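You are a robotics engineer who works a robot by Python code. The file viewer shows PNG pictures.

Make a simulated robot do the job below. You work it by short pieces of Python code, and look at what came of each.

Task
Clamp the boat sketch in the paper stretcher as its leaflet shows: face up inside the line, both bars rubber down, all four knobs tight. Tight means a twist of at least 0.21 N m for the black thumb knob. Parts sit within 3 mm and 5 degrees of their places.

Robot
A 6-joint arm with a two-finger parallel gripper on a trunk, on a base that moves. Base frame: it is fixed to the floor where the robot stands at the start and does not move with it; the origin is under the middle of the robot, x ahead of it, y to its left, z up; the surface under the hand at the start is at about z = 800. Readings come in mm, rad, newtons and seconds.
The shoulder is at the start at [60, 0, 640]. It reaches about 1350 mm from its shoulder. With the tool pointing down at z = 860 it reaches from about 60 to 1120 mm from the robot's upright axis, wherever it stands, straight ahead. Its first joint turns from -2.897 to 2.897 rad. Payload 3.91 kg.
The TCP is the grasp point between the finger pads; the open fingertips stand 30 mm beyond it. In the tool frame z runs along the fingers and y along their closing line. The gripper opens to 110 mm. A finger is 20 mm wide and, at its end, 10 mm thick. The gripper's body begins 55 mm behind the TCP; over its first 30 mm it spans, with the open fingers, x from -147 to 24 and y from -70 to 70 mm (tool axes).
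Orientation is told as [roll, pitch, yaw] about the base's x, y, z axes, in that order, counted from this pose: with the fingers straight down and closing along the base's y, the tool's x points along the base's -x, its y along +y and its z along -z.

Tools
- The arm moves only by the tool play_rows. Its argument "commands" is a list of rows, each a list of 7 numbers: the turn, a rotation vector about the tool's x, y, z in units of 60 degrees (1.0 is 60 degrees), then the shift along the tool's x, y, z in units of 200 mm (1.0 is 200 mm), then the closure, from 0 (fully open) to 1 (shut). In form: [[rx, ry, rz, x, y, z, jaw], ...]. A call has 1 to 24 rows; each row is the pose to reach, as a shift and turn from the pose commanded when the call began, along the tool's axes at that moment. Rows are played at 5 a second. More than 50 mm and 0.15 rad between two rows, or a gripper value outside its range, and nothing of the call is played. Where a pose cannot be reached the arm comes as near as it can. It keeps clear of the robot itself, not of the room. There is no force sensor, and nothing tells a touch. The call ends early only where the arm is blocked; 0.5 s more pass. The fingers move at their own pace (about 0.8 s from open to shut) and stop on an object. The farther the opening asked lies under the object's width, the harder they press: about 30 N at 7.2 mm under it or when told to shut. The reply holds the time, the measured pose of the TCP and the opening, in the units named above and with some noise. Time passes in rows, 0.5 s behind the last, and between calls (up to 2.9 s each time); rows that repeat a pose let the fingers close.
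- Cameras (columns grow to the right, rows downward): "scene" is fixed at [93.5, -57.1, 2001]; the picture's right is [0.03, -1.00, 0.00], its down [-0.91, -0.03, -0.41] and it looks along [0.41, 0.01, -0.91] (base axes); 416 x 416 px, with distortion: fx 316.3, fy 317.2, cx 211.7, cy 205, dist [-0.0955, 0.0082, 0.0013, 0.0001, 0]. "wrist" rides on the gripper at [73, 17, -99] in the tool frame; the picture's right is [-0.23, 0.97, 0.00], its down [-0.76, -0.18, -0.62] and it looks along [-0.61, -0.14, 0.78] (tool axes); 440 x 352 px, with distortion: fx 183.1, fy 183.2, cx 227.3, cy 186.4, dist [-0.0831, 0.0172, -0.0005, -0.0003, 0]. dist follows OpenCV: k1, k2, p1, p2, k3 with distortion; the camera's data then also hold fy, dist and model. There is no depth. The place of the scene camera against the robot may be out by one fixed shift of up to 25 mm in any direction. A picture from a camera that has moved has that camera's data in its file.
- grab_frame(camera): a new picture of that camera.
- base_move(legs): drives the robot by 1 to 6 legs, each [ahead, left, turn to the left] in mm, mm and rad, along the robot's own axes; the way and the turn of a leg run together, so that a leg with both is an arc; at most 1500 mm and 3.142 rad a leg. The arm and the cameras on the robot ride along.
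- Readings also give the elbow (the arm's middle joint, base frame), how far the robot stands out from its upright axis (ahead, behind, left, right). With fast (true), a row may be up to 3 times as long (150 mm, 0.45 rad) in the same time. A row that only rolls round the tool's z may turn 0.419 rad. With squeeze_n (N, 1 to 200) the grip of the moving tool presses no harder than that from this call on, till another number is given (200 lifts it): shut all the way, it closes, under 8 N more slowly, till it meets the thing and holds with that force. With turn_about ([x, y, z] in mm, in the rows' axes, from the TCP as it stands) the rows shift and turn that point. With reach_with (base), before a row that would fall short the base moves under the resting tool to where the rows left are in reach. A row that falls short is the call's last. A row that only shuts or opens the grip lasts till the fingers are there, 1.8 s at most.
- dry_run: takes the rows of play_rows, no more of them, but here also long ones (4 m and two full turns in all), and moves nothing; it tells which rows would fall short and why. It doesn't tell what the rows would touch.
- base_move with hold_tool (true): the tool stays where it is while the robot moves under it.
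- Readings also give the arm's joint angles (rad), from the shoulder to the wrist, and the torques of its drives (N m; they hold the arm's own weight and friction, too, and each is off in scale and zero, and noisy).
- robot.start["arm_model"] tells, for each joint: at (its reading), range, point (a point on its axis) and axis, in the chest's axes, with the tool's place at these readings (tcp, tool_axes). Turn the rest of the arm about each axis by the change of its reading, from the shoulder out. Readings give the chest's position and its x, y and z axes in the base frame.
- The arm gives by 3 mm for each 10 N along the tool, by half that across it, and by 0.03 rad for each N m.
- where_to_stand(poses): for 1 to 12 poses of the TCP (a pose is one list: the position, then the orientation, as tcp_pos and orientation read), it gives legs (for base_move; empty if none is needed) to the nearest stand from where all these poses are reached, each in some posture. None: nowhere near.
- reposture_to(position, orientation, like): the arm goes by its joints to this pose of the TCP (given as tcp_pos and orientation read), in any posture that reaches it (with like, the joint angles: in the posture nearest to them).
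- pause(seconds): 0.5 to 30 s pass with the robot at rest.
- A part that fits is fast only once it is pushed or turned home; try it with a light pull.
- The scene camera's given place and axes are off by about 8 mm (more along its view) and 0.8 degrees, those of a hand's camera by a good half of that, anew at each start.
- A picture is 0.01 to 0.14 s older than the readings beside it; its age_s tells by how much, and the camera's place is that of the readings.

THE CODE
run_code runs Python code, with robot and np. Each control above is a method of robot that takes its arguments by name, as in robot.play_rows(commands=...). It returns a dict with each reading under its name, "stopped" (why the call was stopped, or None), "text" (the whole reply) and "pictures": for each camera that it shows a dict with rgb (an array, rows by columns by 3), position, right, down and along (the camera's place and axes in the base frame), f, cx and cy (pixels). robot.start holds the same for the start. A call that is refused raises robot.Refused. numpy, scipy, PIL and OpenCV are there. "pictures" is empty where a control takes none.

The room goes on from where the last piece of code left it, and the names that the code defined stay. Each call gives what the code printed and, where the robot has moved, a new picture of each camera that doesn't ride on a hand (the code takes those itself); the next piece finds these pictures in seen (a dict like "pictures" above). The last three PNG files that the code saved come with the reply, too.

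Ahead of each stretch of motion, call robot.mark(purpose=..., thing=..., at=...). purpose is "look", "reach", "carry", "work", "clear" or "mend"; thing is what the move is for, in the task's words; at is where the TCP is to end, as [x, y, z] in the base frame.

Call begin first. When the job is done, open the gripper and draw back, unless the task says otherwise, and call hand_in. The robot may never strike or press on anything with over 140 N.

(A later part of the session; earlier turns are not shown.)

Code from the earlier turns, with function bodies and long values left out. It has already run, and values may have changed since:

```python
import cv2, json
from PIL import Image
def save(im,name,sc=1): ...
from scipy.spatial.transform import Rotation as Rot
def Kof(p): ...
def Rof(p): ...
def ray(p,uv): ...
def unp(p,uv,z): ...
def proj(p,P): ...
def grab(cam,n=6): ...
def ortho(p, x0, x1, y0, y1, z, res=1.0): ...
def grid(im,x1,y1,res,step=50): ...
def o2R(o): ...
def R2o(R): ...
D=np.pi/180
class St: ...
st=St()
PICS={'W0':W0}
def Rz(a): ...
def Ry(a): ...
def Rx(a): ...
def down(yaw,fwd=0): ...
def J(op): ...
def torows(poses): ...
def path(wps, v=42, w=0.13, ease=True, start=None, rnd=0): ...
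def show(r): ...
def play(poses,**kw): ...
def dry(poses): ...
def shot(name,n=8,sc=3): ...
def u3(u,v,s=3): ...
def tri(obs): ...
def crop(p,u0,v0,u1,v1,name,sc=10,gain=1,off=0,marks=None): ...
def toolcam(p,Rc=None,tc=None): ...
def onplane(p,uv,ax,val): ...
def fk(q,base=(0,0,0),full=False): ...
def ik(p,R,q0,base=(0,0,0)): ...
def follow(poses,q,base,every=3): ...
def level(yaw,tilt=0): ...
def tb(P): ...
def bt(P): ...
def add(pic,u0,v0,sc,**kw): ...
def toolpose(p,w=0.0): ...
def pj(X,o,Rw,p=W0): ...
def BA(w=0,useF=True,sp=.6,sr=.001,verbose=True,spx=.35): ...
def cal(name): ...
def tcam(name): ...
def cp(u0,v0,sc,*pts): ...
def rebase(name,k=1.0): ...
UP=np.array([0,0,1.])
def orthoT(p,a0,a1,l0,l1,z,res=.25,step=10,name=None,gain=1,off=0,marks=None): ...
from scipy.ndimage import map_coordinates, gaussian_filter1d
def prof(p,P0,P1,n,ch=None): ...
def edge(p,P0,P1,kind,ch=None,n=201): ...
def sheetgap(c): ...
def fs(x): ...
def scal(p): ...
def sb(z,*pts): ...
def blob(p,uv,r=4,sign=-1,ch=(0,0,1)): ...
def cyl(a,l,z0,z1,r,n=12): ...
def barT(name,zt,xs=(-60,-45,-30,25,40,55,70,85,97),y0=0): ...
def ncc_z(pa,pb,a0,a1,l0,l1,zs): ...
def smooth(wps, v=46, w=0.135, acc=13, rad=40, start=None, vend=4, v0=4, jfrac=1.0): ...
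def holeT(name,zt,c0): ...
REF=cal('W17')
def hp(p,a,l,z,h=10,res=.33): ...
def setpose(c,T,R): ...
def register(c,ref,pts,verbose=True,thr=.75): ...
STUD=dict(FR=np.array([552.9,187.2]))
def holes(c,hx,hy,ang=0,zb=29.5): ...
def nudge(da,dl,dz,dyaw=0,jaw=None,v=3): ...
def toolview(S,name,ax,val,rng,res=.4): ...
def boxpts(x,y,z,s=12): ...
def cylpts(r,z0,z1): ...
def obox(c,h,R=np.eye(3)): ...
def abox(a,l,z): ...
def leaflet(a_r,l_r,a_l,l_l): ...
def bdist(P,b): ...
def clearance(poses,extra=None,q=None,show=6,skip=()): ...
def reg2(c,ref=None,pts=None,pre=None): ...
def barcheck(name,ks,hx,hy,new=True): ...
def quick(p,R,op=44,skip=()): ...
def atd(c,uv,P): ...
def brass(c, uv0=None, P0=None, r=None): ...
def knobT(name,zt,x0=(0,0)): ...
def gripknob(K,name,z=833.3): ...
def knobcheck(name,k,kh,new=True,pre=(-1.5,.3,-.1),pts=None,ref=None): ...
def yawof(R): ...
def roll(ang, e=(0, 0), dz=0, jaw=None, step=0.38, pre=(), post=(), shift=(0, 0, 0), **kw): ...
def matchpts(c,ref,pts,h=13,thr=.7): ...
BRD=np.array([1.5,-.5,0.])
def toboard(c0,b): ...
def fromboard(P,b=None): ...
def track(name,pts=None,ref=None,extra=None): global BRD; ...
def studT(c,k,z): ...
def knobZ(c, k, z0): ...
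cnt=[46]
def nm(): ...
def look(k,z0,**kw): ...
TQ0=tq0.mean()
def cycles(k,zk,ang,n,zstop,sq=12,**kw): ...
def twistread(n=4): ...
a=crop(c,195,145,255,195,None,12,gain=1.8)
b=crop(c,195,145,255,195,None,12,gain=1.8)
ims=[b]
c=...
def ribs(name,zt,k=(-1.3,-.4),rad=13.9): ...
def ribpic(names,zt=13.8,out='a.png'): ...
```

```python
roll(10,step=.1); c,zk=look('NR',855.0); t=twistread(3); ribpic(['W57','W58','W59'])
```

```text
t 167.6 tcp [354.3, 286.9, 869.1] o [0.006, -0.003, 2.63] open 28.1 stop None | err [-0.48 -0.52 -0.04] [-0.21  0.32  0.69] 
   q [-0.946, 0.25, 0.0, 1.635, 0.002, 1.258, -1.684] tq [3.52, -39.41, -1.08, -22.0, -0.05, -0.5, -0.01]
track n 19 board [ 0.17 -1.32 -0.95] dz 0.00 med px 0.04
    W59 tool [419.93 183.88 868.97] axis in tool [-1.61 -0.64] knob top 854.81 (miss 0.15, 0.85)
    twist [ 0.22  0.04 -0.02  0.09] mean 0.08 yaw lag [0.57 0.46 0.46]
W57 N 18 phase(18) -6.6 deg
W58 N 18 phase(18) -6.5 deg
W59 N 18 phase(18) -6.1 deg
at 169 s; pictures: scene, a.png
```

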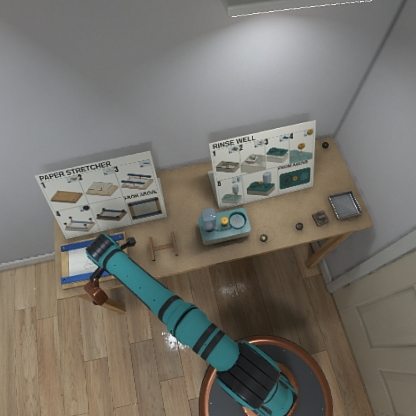

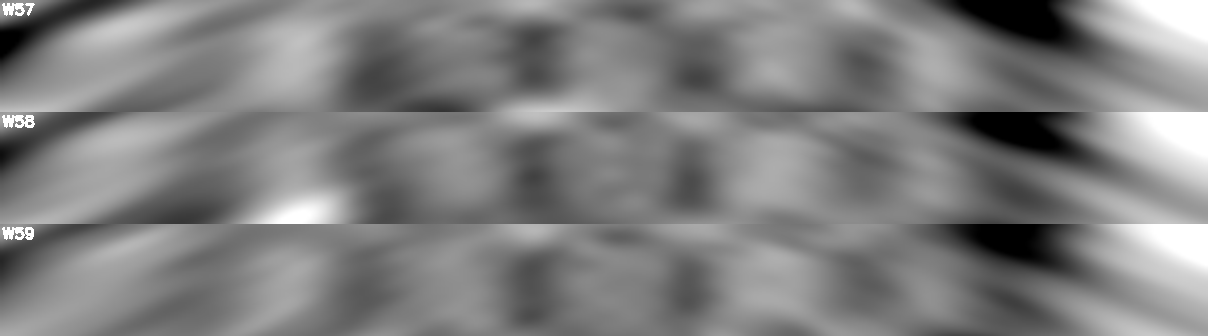

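```python
def phase(name,zt=13.8):
    A=ribs(name,zt); v=A[16:40].mean(0)[60:240]; th=np.arange(180)*.5
    return np.angle((v*np.hanning(180)*np.exp(-1j*18*th*D)).sum())/18/D
ph=phase('W59'); names=['W59']
for i in range(3):
    b0=BRD.copy(); roll(30,step=.16); c,zk=look('NR',854.8); n='W%d'%cnt[0]; names.append(n); p2=phase(n); sl=(p2-ph+5)%20-5; ph=p2; t=twistread(2); print('    slip %.1f'%sl)
    if t>.32 or abs(BRD[2]-b0[2])>1 or sl>4: break
ribpic(names)
```

```text
t 170.5 tcp [354.7, 286.7, 870.0] o [0.001, -0.003, 2.104] open 28.4 stop None | err [-0.08 -0.72  0.86] [0.12 0.14 0.55] 
   q [-0.944, 0.25, 0.0, 1.637, 0.003, 1.253, -1.157] tq [1.72, -38.06, -0.83, -23.21, 0.23, -1.33, -0.1]
track n 9 board [ 0.88 -0.26 -0.97] dz -0.16 med px 0.03
    W60 tool [419.2  182.11 869.5 ] axis in tool [-3.15 -0.84] knob top 854.35 (miss 0.31, 0.89)
    twist [0.13 0.18 0.23] mean 0.18 yaw lag [0.44 0.44]
    slip 0.2
t 173.1 tcp [353.8, 287.5, 869.2] o [0.002, 0.001, 1.574] open 28.5 stop None | err [-0.98  0.08  0.06] [-0.06  0.11  0.18] 
   q [-0.946, 0.248, 0.0, 1.637, 0.0, 1.251, -0.627] tq [1.49, -39.67, -0.81, -22.51, 0.12, -0.49, -0.01]
track n 3 board [-0.39  0.56 -0.78] dz -0.04 med px 0.05
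    W61 tool [418.61 183.13 869.34] axis in tool [-2.32  0.03] knob top 854.65 (miss 0.44, 0.90)
    twist [ 0.22  0.1  -0.04] mean 0.09 yaw lag [0.07 0.07]
    slip 11.0
W59 N 18 phase(18) -6.1 deg
W60 N 18 phase(18) -6.0 deg
W61 N 19 phase(18) 5.0 deg
at 174 s; pictures: scene, a.png
```

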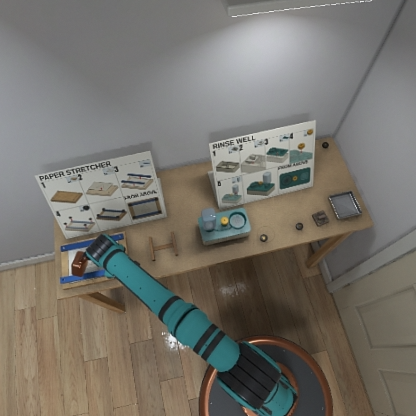

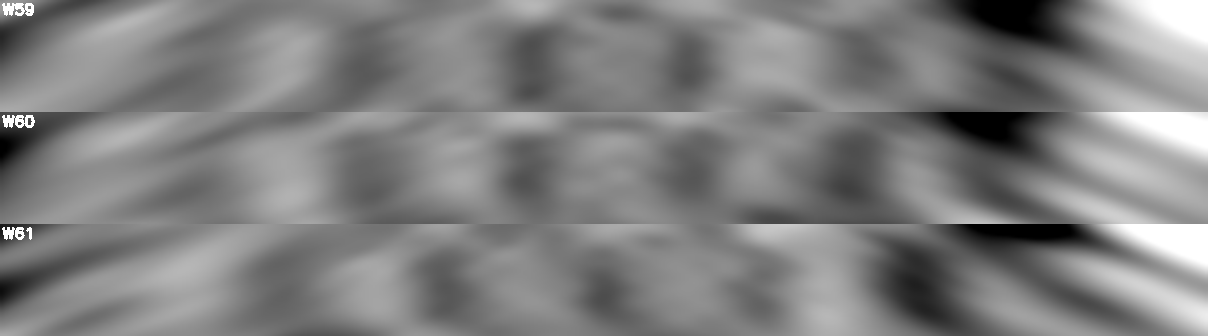

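```python
def rib(name,zk):
    c=cal(name); return phase(name,c['T'][2]-zk)
ph=phase('W61'); names=['W61']; tot=0
for i in range(4):
    b0=BRD.copy(); roll(15,step=.1,squeeze_n=200,pre=[1.0] if i==0 else []); n=nm(); shot(n,n=6,sc=0); names.append(n); p2=phase(n); sl=(p2-ph+3)%20-3; ph=p2
    print('    slip %.1f'%sl,'twist %.2f'%(st.last['joint torques'][6]-TQ0))
    if sl>12 and i>1: break
t=twistread(3)
ribpic(names); save(PICS[n]['rgb'],'b.png',2)
```

```text
t 175.6 tcp [353.7, 287.6, 869.3] o [0.002, 0.002, 1.325] open 27.8 stop None | err [-1.08  0.18  0.16] [-0.08  0.14  0.92] 
   q [-0.946, 0.25, 0.0, 1.635, 0.0, 1.258, -0.375] tq [-0.18, -38.68, -0.78, -22.21, 0.35, -0.64, 0.29]
    slip 13.3 twist 0.52
t 176.8 tcp [353.7, 287.8, 869.2] o [0.002, -0.001, 1.055] open 28.4 stop None | err [-1.08  0.38  0.06] [0.11 0.07 0.45] 
   q [-0.946, 0.248, 0.0, 1.637, 0.0, 1.253, -0.105] tq [0.33, -39.44, -1.31, -20.6, 0.02, -0.4, -0.13]
    slip 16.3 twist 0.10
t 178.1 tcp [354.6, 287.5, 869.7] o [0.002, 0.004, 0.803] open 27.8 stop None | err [-0.18  0.08  0.56] [-0.08  0.24  1.01] 
   q [-0.946, 0.251, 0.0, 1.634, 0.002, 1.258, 0.145] tq [0.93, -36.64, -1.16, -20.56, 0.54, -0.5, 0.13]
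    slip 13.8 twist 0.36
    twist [0.36 0.39 0.3  0.45] mean 0.38 yaw lag [0.89 0.89 0.78]
W61 N 19 phase(18) 5.0 deg
W62 N 18 phase(18) -1.7 deg
W63 N 19 phase(18) -5.4 deg
W64 N 19 phase(18) 8.4 deg
at 180 s; pictures: scene, a.png, b.png
```

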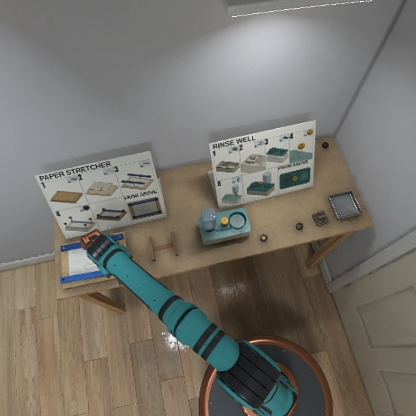

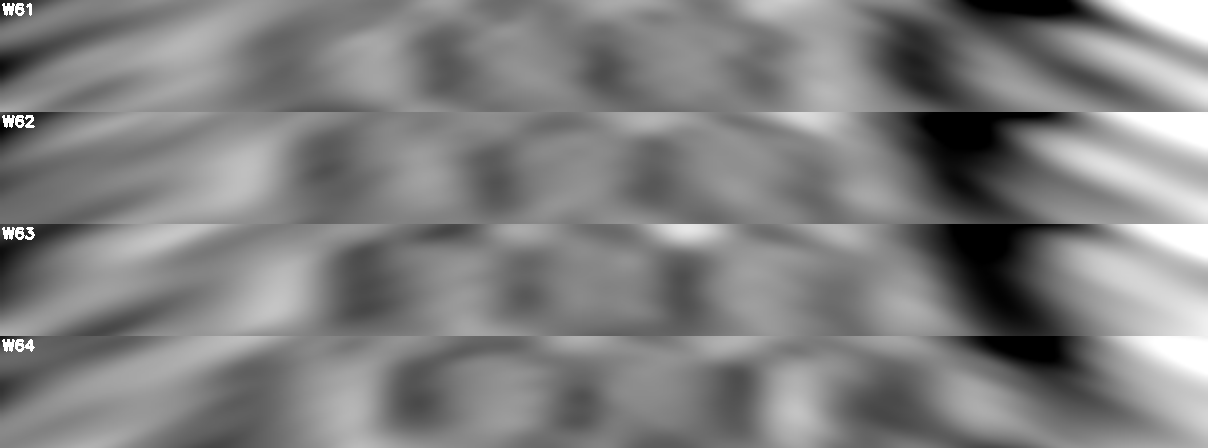

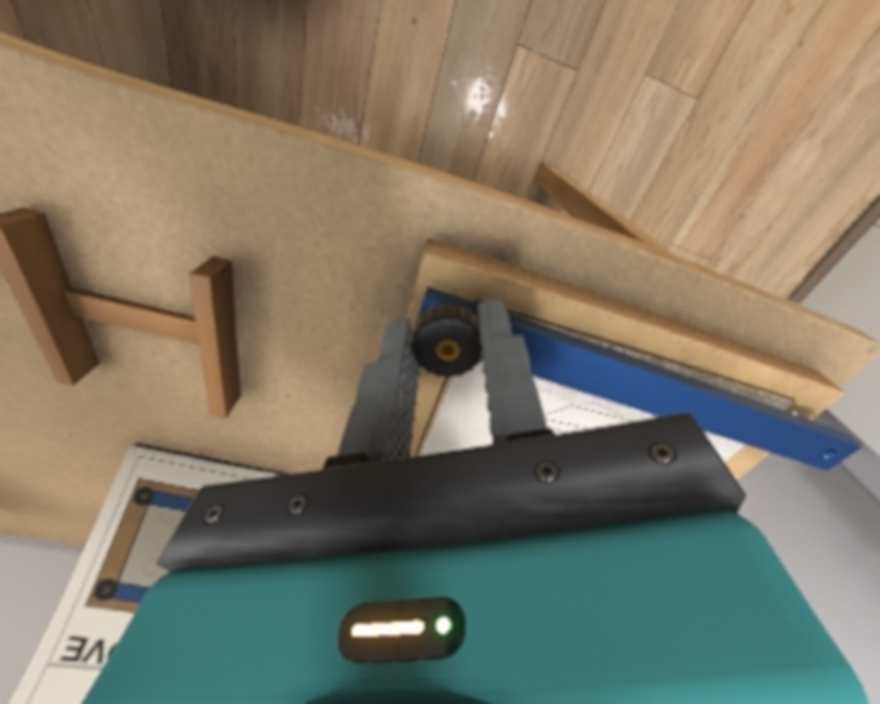

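```python
p=shot('W65',n=10,sc=0); c=cal('W65')
crop(c,200,110,440,250,'a.png',6,gain=1.2)
S65=scal(grab('scene',12)); crop(S65,45,215,145,300,'b.png',10)
ims=[cv2.resize(PICS[n]['rgb'][:230],None,fx=1.5,fy=1.5) for n in('W50','W52','W54','W56','W58','W59','W60','W61')]
Image.fromarray(np.vstack([np.hstack(ims[i:i+2]) for i in(0,2,4,6)])).save('c.png')
```

```text
at 180 s; pictures: a.png, b.png, c.png
```

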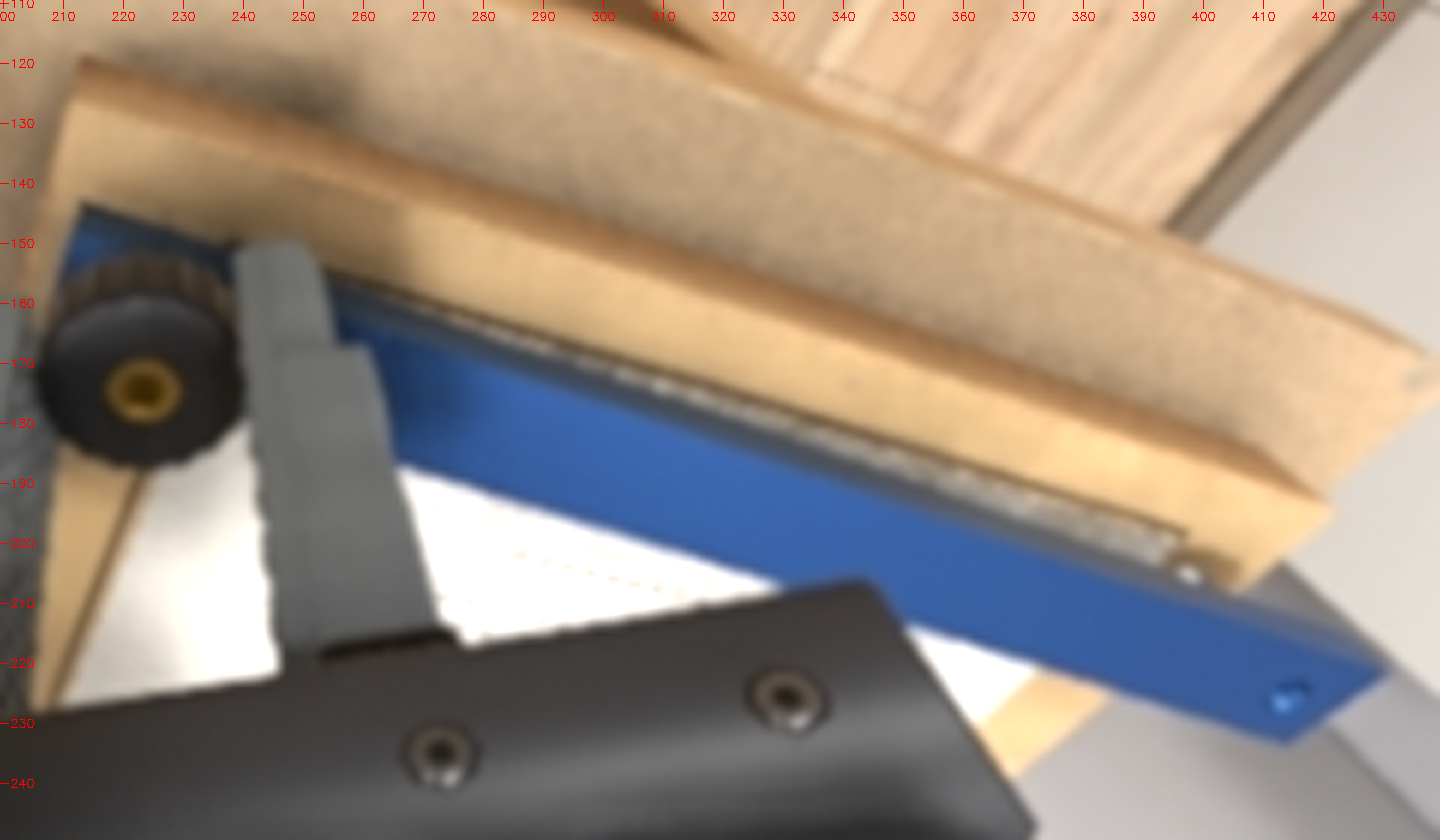

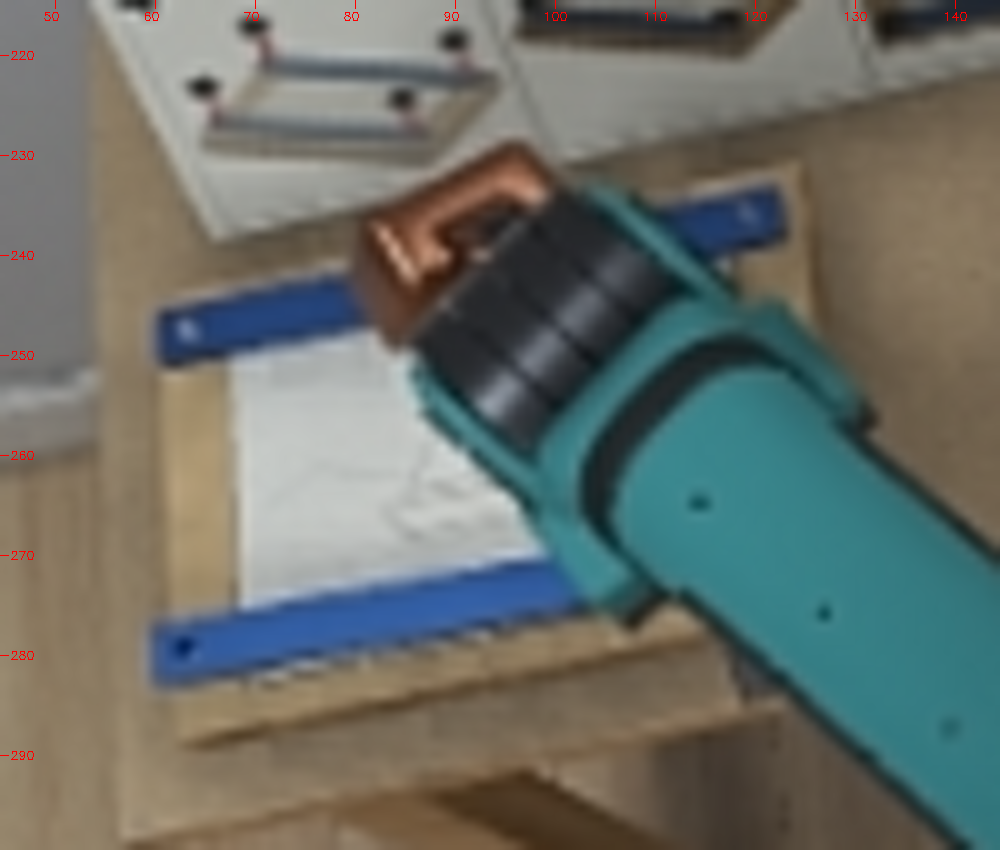

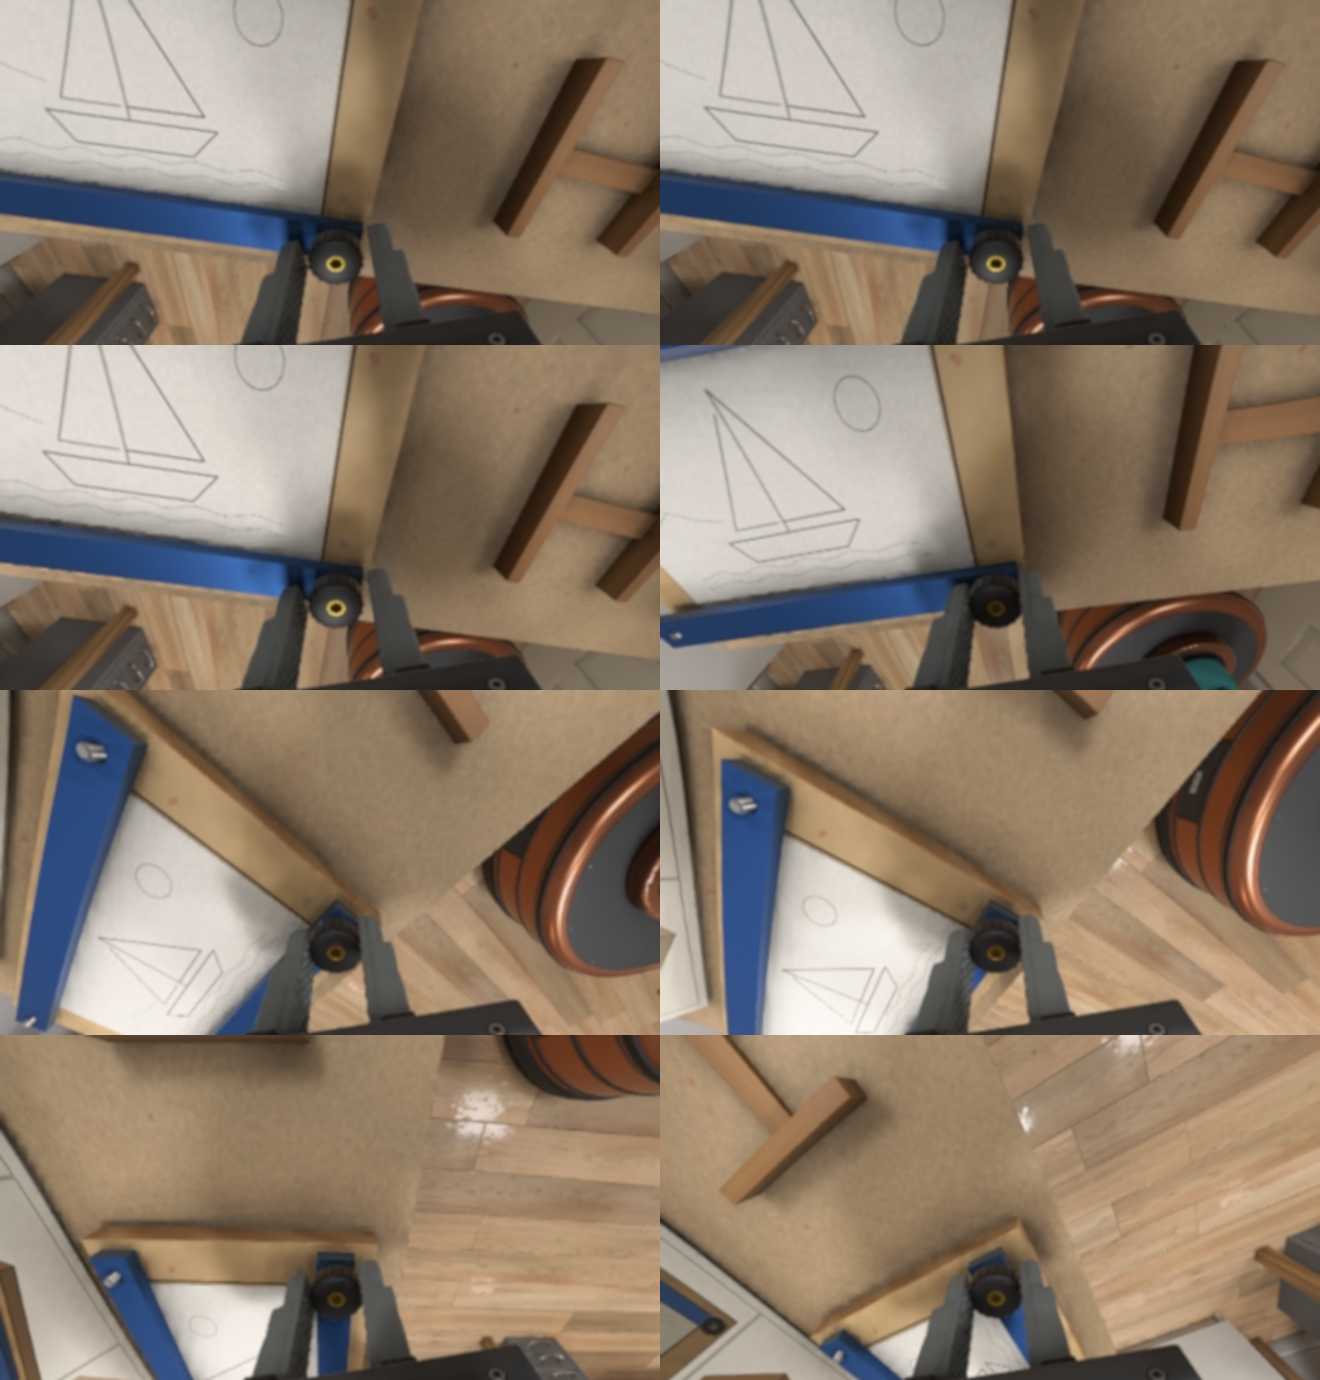

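```python
c0=cal('W65')
# board pose from its corners and the line in this picture
ex=(np.array([[396.0-.011*(168.5-200),168.3,825],[396.0-.011*(429-200),429,825],[409.8-.011*200,400.2,825]]),cp(200,110,6,(70,96),(1334,508),(1190,531)))
print(tb(unp(c0,ex[1],825)))
print('NL stud base',tb(unp(c0,cp(200,110,6,(1187,568)),825)),'NR knob',tb(brass(c0,P0=c0['T']+c0['RT']@[-1.5,-.4,14],r=UP)[0]))
hl=cp(200,110,6,(1289,697))[0]
for z in(837,845,850,855,860): 
    P=tb(unp(c0,[hl],z))[0]; print(z,P,'scene',tb(unp(S65,cp(45,215,10,(183,647)),z))[0])
print(tb(tri([(c0,hl),(S65,cp(45,215,10,(183,647))[0])])[0]))
print('scene far-left stud',tb(unp(S65,cp(45,215,10,(189,329)),842)),'FR',tb(unp(S65,cp(45,215,10,(749,213)),842)))
for k in('FL','FR','NL','NR'): print(k,tb(fromboard([*STUD[k],845])))
for z in(837,850): print(z,tb(unp(c0,cp(200,110,6,(1394,672),(1287,748),(400,468),(80,215)),z)))
```

```text
[[394.77 165.55 825.  ]
 [395.2  426.81 825.  ]
 [409.34 400.91 825.  ]]
NL stud base [[417.5  409.66 825.  ]] NR knob [419.45 184.19 855.66]
837 [434.37 450.3  837.  ] scene [426.65 417.99 837.  ]
845 [428.91 433.72 845.  ] scene [424.28 414.53 845.  ]
850 [425.5  423.36 850.  ] scene [422.79 412.37 850.  ]
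855 [422.09 413.   855.  ] scene [421.31 410.2  855.  ]
860 [418.67 402.64 860.  ] scene [419.83 408.04 860.  ]
[420.86 409.46 856.71]
scene far-left stud [[550.55 408.5  842.  ]] FR [[550.01 184.4  842.  ]]
FL [551.48 412.85 845.  ]
FR [550.96 186.85 845.  ]
NL [417.88 413.15 845.  ]
NR [417.15 186.87 845.  ]
837 [[421.2  467.32 837.  ]
 [448.31 468.08 837.  ]
 [434.09 232.21 837.  ]
 [406.23 170.74 837.  ]]
850 [[413.55 438.8  850.  ]
 [438.14 439.49 850.  ]
 [425.24 225.57 850.  ]
 [399.98 169.82 850.  ]]
at 180 s; pictures: none, as the robot has not moved
```

```python
robot.mark(purpose='mend',thing='second bar',at=list(st.p))
print(yawof(st.R))
roll(-155,step=.2); n=nm(); shot(n,sc=3); c=track(n); print(n,tb(c['T']),knobZ(c,'NR',855))
crop(c,0,130,130,230,'a.png',10,gain=1.3)
S66=scal(grab('scene',12)); crop(S66,45,215,145,300,'b.png',10);
```

```text
45.0
t 183.3 tcp [354.4, 287.2, 870.1] o [-0.004, 0.001, -2.788] open 27.7 stop None | err [-0.38 -0.22  0.96] [0.23 0.03 0.26] 
   q [-0.946, 0.248, 0.0, 1.637, 0.002, 1.25, -2.548] tq [1.63, -35.44, -0.96, -16.92, -0.14, 0.15, -0.14]
track n 22 board [-2.25 -0.45 -0.73] dz -0.38 med px 0.06
W65 [421.46 183.68 869.43] (np.float64(853.4778494478023), np.float64(1.3209602606795743), np.float32(0.8751762))
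at 183 s; pictures: scene, W65.png, a.png, b.png
```

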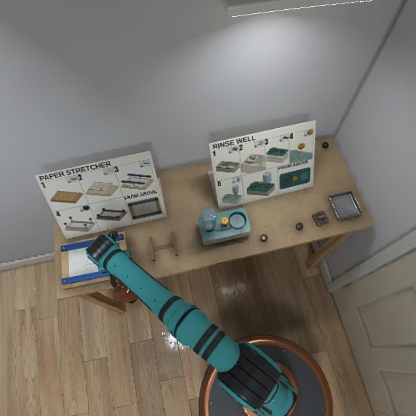

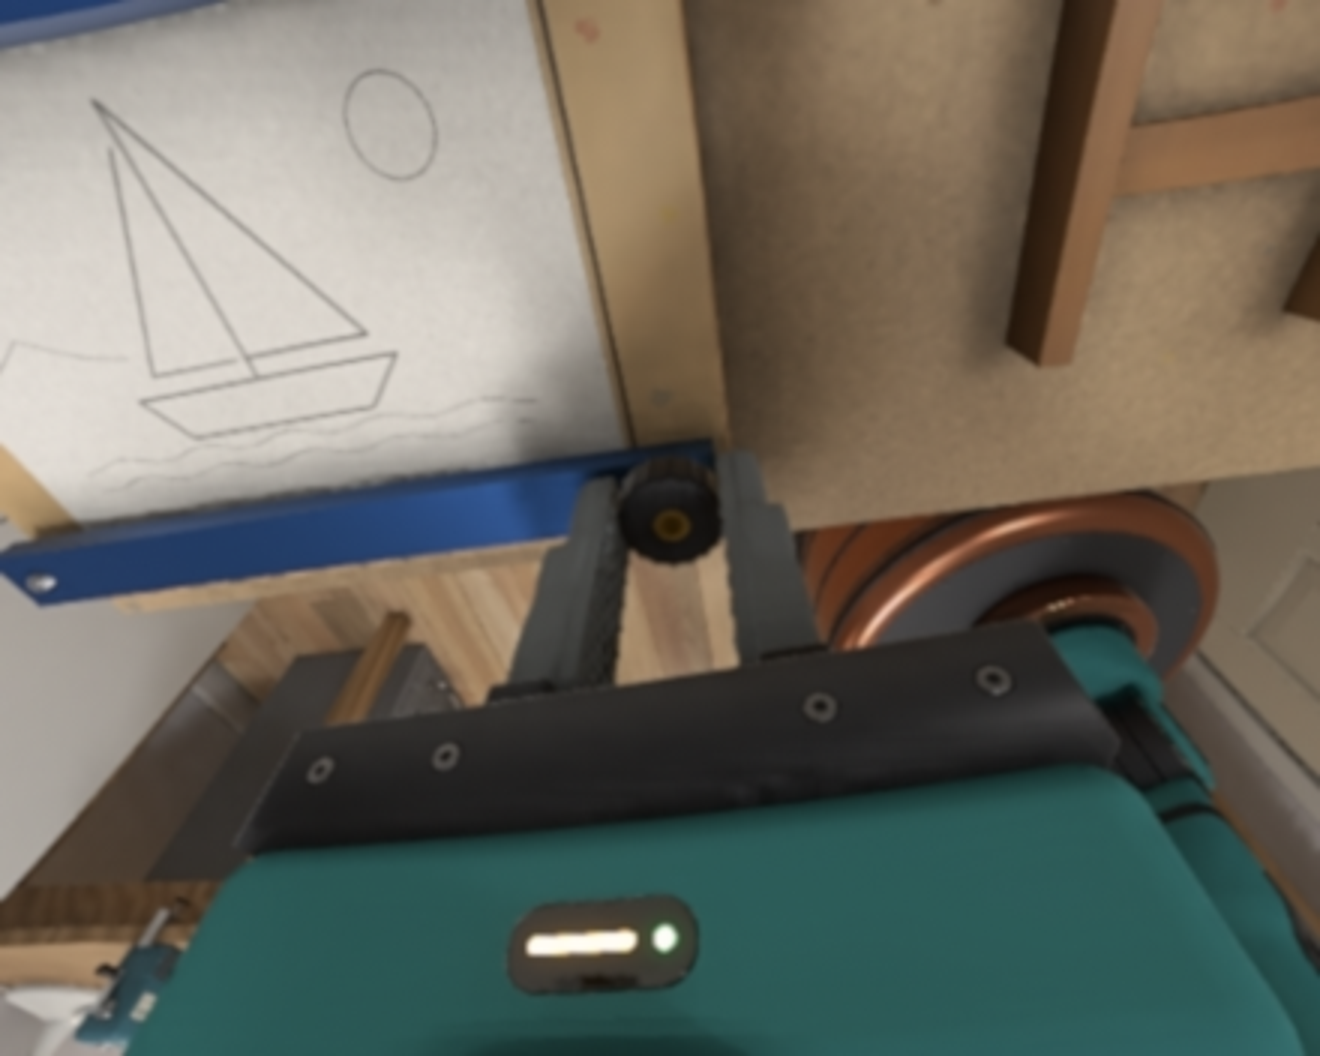

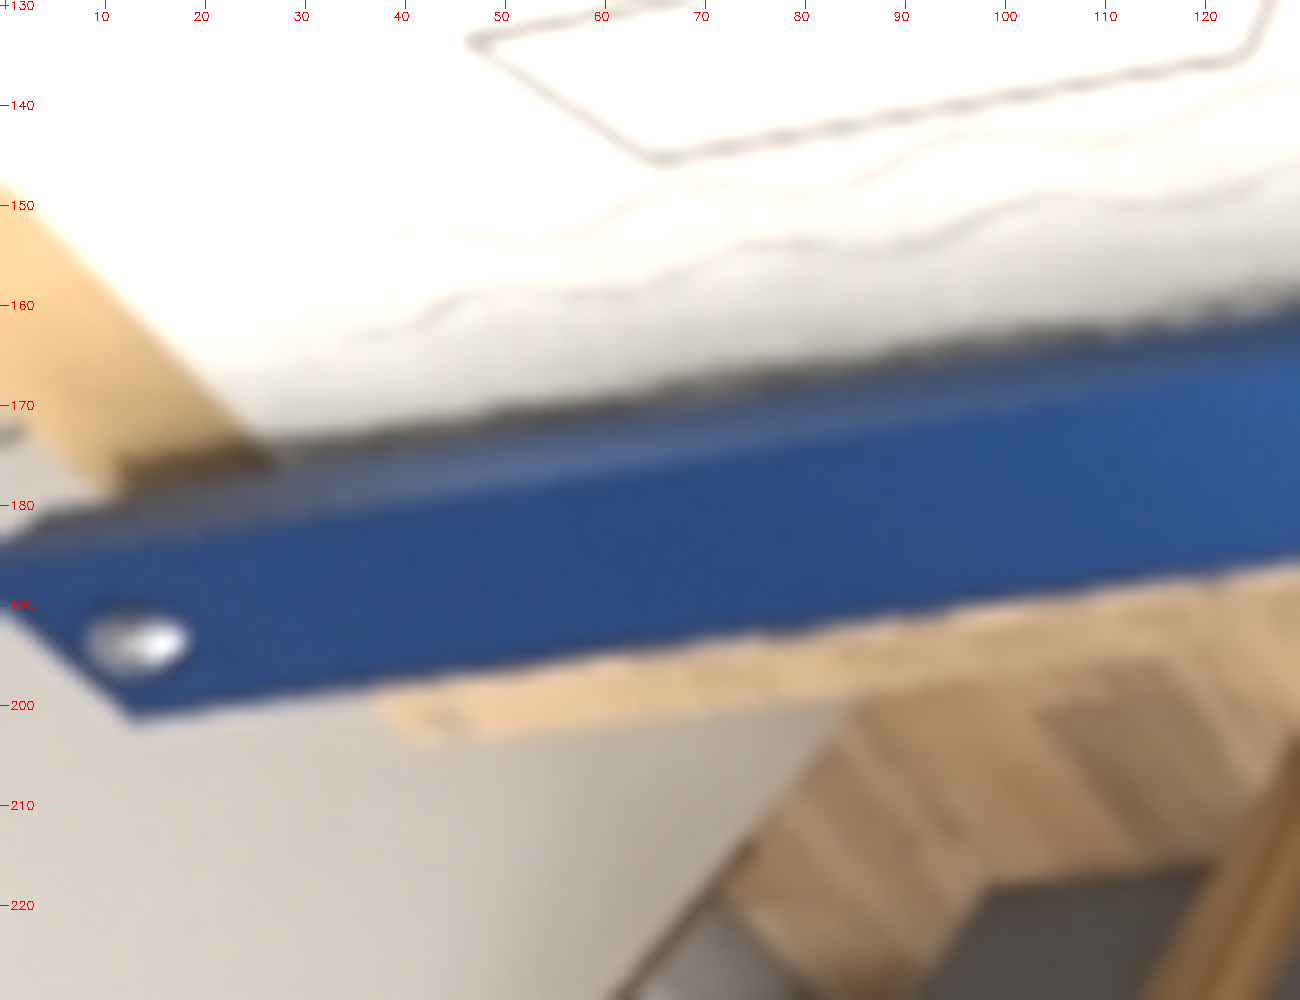

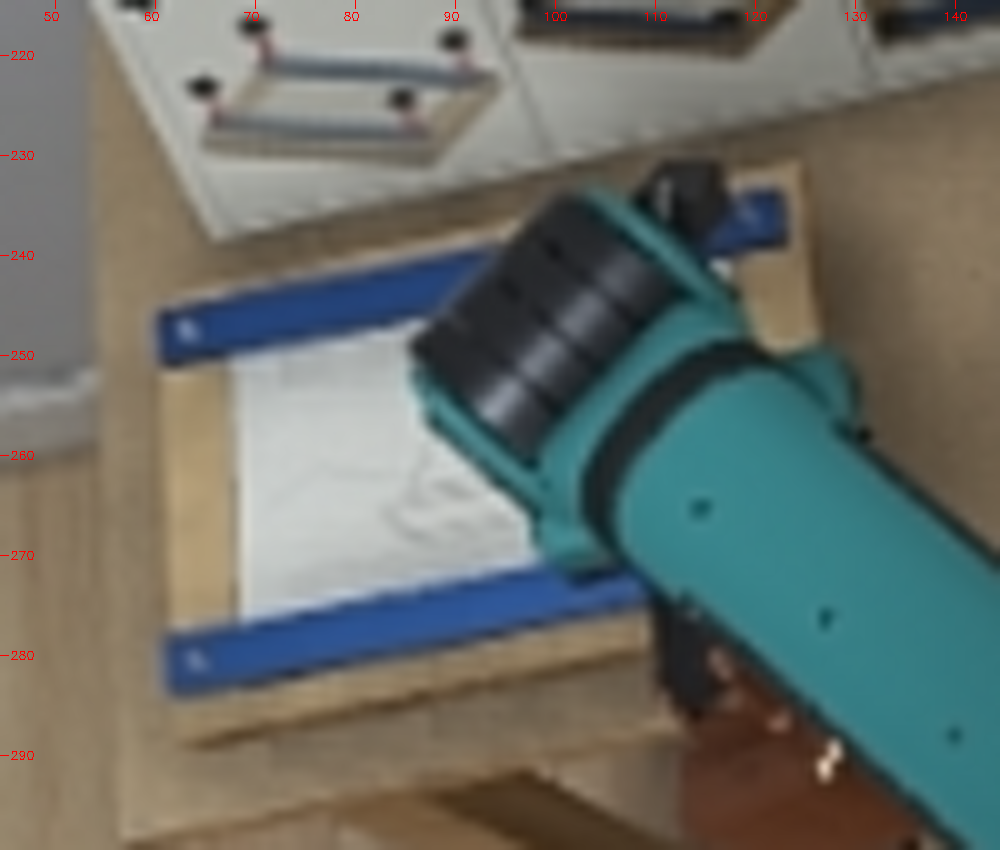

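```python
cnt[0]=66
a=orthoT(c,400,560,150,430,825.2,.2,20); c56=toboard(cal('W56'),np.array([-1.19,-2.5,-.92])); b=orthoT(c56,400,560,150,430,825.2,.2,20)
Image.fromarray(np.vstack([a,b])).save('a.png')
for nm_,cc in(('now',c),('W56',c56),('REF',REF)):
    As=np.arange(445,525,10.); e1=np.array([edge(cc,[a,191,825],[a,200,825],'dark')[1] for a in As]); e2=np.array([edge(cc,[a,194,825.4],[a,204,825.4],'up',(-1,0,2))[1] for a in As]); print(nm_,'line',np.polyfit(As-485,e1,1)*[1/D,1],'sheet',np.polyfit(As-485,e2,1)*[1/D,1])
for z in(837,840,843): print(z,tb(unp(c,cp(0,130,10,(133,722),(150,643),(600,660),(1200,570)),z)).ravel())
```

```text
now line [  0.97 195.52] sheet [  0.58 198.54]
W56 line [  0.77 196.7 ] sheet [  1.11 198.35]
REF line [  0.67 197.08] sheet [  0.78 198.48]
837 [401.77 432.34 837.   412.29 419.07 837.   403.56 366.19 837.   406.77 291.2  837.  ]
840 [403.97 426.69 840.   414.26 413.71 840.   405.72 361.97 840.   408.86 288.6  840.  ]
843 [406.16 421.04 843.   416.23 408.35 843.   407.88 357.74 843.   410.95 285.99 843.  ]
at 183 s; pictures: a.png
```

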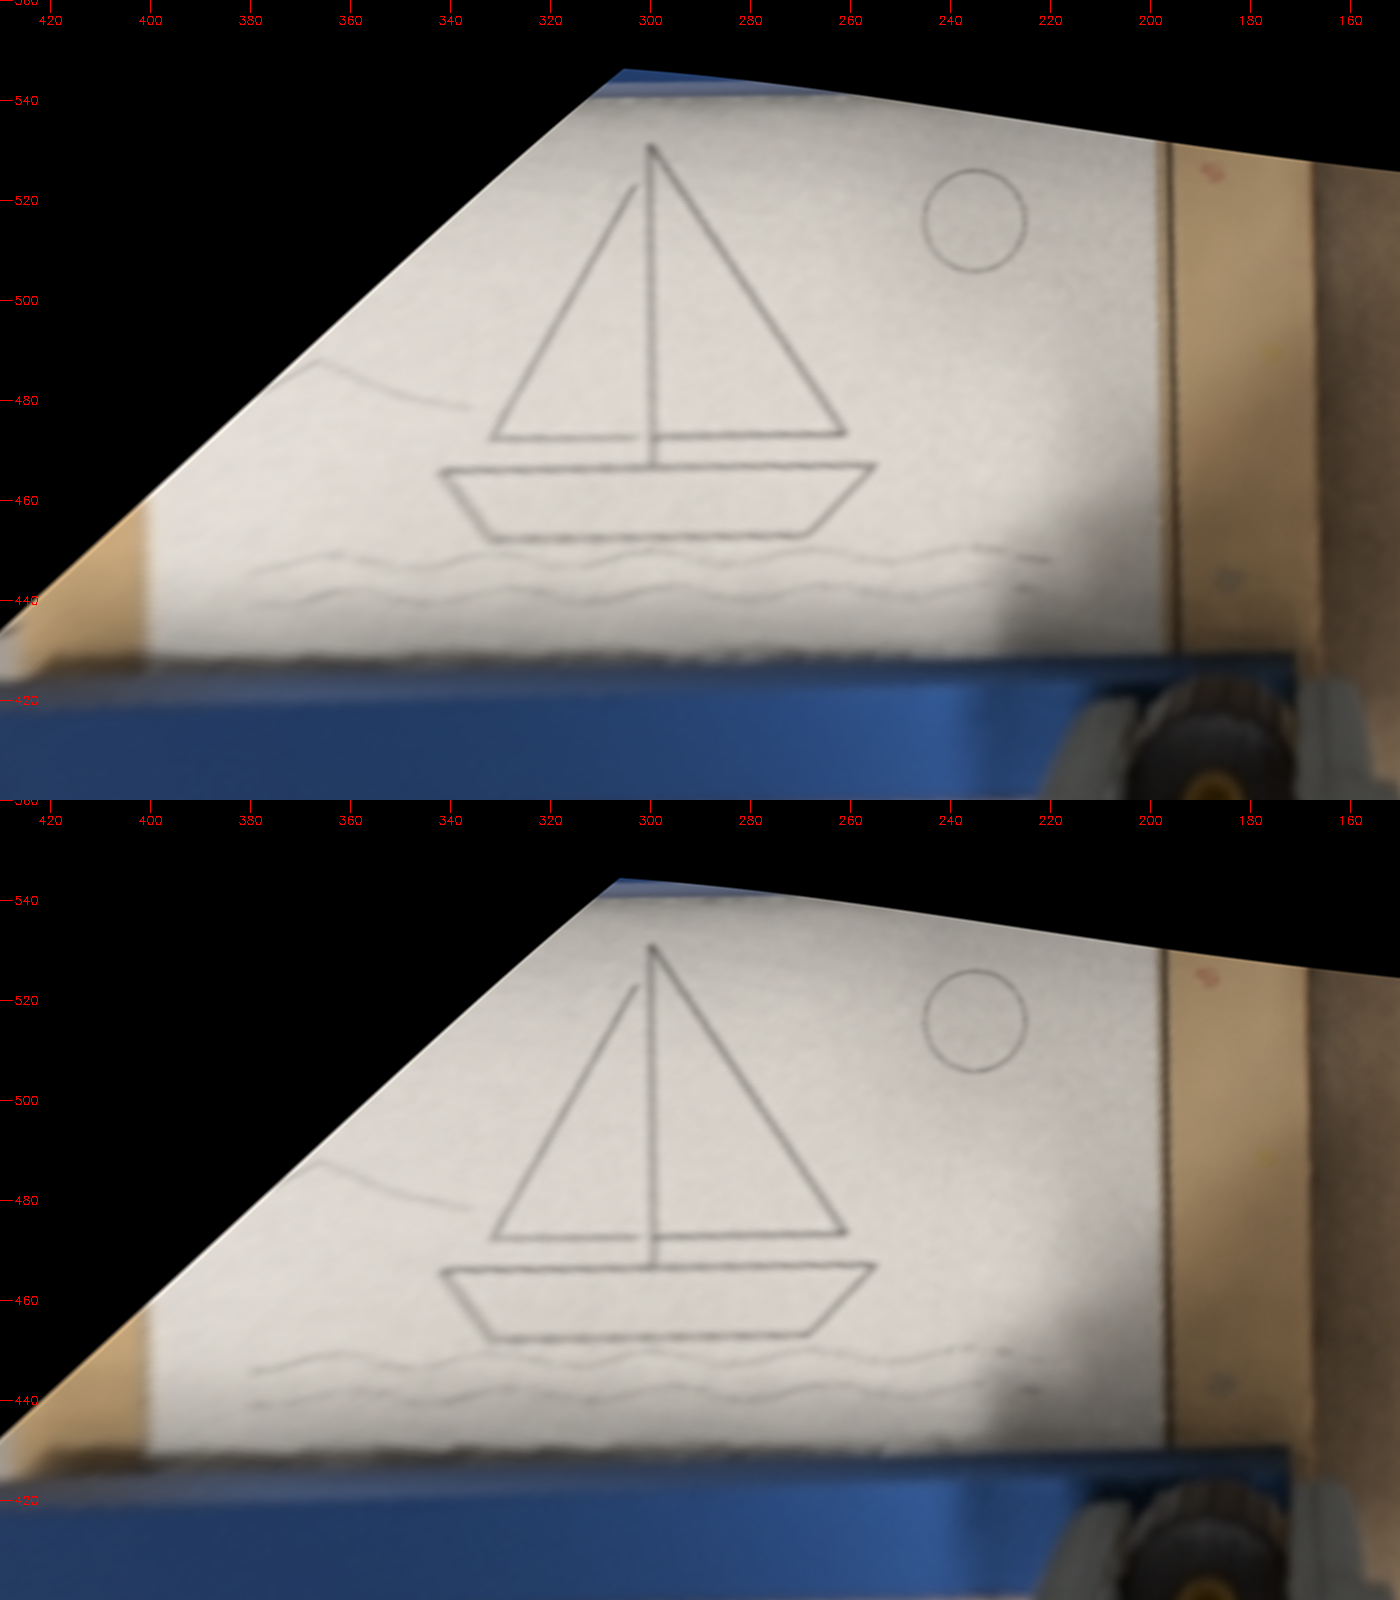

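```python
roll(125,jaw=J(38),pre=[J(38)],step=.41)
roll(-125,jaw=1.0,pre=[1.0],step=.3); n=nm(); shot(n,sc=0); c=track(n); print(n,tb(c['T']))
a=crop(PICS['W65'],0,150,110,220,None,10,gain=1.3); b=crop(c,0,150,110,220,None,10,gain=1.3); Image.fromarray(np.vstack([a,b])).save('a.png')
As=np.arange(445,525,10.); e1=np.array([edge(c,[a,191,825],[a,200,825],'dark')[1] for a in As]); print('line',np.polyfit(As-485,e1,1)*[1/D,1])
```

```text
t 185.8 tcp [353.8, 286.9, 869.1] o [0.004, -0.001, 1.307] open 37.8 stop None | err [-0.98 -0.52 -0.04] [ 0.11  0.21 -0.11] 
   q [-0.946, 0.25, 0.0, 1.637, 0.002, 1.251, -0.361] tq [0.17, -38.8, -1.35, -20.97, 0.07, -0.4, -0.28]
t 188.6 tcp [353.8, 286.9, 869.5] o [0.003, 0.001, -2.79] open 28.3 stop None | err [-0.98 -0.52  0.36] [-0.14 -0.11  0.14] 
   q [-0.948, 0.25, 0.0, 1.637, -0.003, 1.253, -2.543] tq [-0.81, -35.85, -1.44, -20.31, 0.36, -0.45, -0.29]
track n 22 board [-1.76 -0.97 -0.97] dz -0.45 med px 0.05
W67 [421.76 183.75 868.47]
line [  1.03 195.49]
at 189 s; pictures: scene, a.png
```

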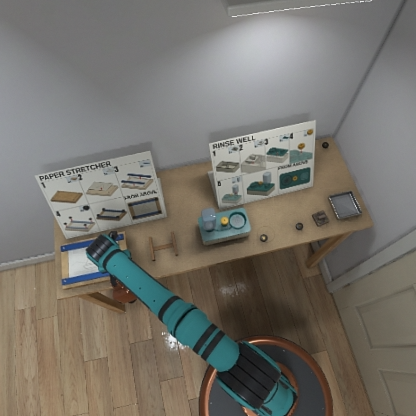

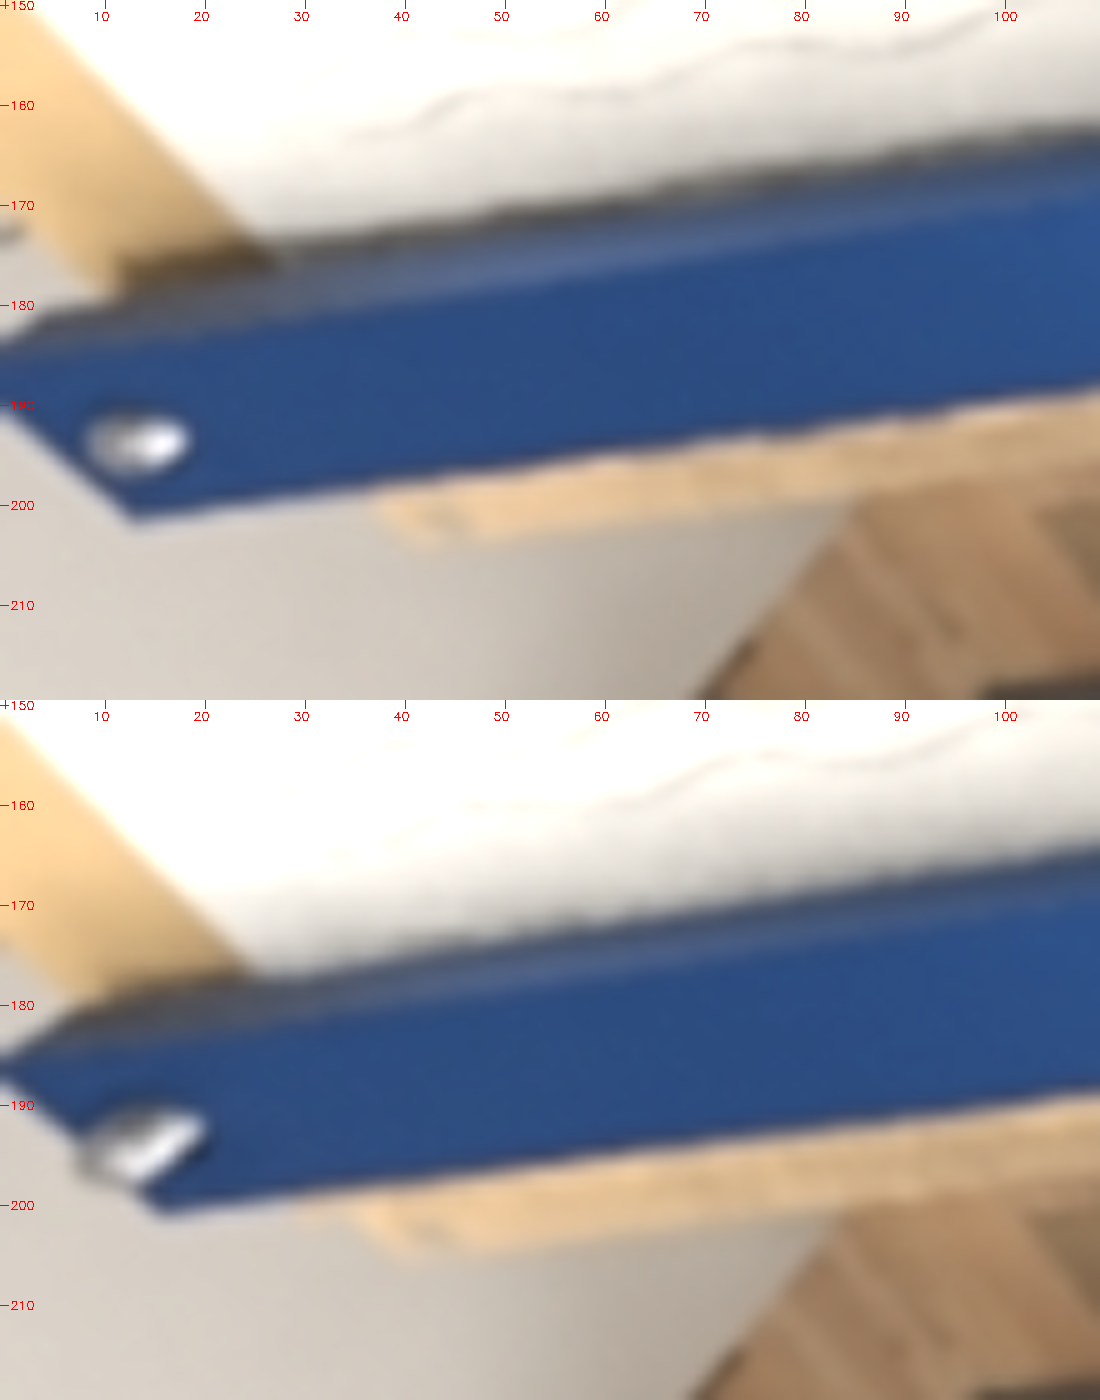

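```python
robot.mark(purpose='mend',thing='boat sketch',at=list(bt([483,285,855])))
P=[(st.p,st.R,J(40))]+smooth([(st.p+UP*28,Rz(-8*D)@st.R,J(40)),(bt([483,285,885]),down(105),J(40))],v=40,acc=14,w=.148,rad=20,start=(st.p,st.R,J(40)))
play(P); n=nm(); shot(n,sc=0); c=track(n); NA=n; print(tb(c['T']))
b38=BRD.copy(); BRD=np.array([2.74,-.53,-.11]); REF2=track('W38'); BRD=b38
def boardfeat(c):
    out={}
    As=np.arange(440,535,10.); e=np.array([edge(c,[a,191,825],[a,200,825],'dark')[1] for a in As]); out['line']=np.polyfit(As-485,e,1)*[1/D,1]
    ls=np.arange(215,290,10.); e=np.array([edge(c,[391,l,825],[402,l,825],'up',(1,0,0))[0] for l in ls]); out['near']=np.polyfit(ls-250,e,1)*[1/D,1]
    ls=np.arange(180,290,10.); e=np.array([edge(c,[572,l,825],[582,l,825],'down',(1,0,0))[0] for l in ls]); out['far']=np.polyfit(ls-250,e,1)*[1/D,1]
    A=hp(REF2,525,188,825,4); B=hp(c,525,188,825,7)
    if B is not None:
        m=cv2.matchTemplate(B,A,cv2.TM_CCOEFF_NORMED); out['stain']=np.array(np.unravel_index(m.argmax(),m.shape))*.33-3
    return out
print('REF',boardfeat(REF)); print('REF2',boardfeat(REF2)); print('now',boardfeat(c))
orthoT(c,385,600,150,430,825.2,.2,20,'a.png');
```

```text
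t 192.6 tcp [391.5, 401.6, 885.3] o [0.004, 0.001, 1.837] open 40.5 stop None | err [ 0.82 -0.75  0.3 ] [-0.12  0.21  0.25] 
   q [-0.99, 0.442, 0.0, 1.325, 0.002, 1.375, -0.845] tq [0.76, -49.54, -0.56, -20.9, 0.25, -0.19, -0.36]
track n 16 board [-1.39 -1.37 -0.97] dz -0.29 med px 0.05
[484.8  285.98 885.49]
track n 21 board [ 2.74 -0.53 -0.11] dz 0.69 med px 0.06
REF {'line': array([  0.68, 197.09]), 'near': array([ -0.67, 395.5 ]), 'far': array([ -0.68, 575.41]), 'stain': array([ 0.3 , -0.03])}
REF2 {'line': array([  0.69, 196.91]), 'near': array([ -0.92, 394.65]), 'far': array([ -0.47, 575.31]), 'stain': array([-0.03, -0.03])}
now {'line': array([  1.05, 195.59]), 'near': array([ -1.34, 395.63]), 'far': array([ -0.38, 576.11]), 'stain': array([ 0.96, -1.35])}
at 193 s; pictures: scene, a.png
```

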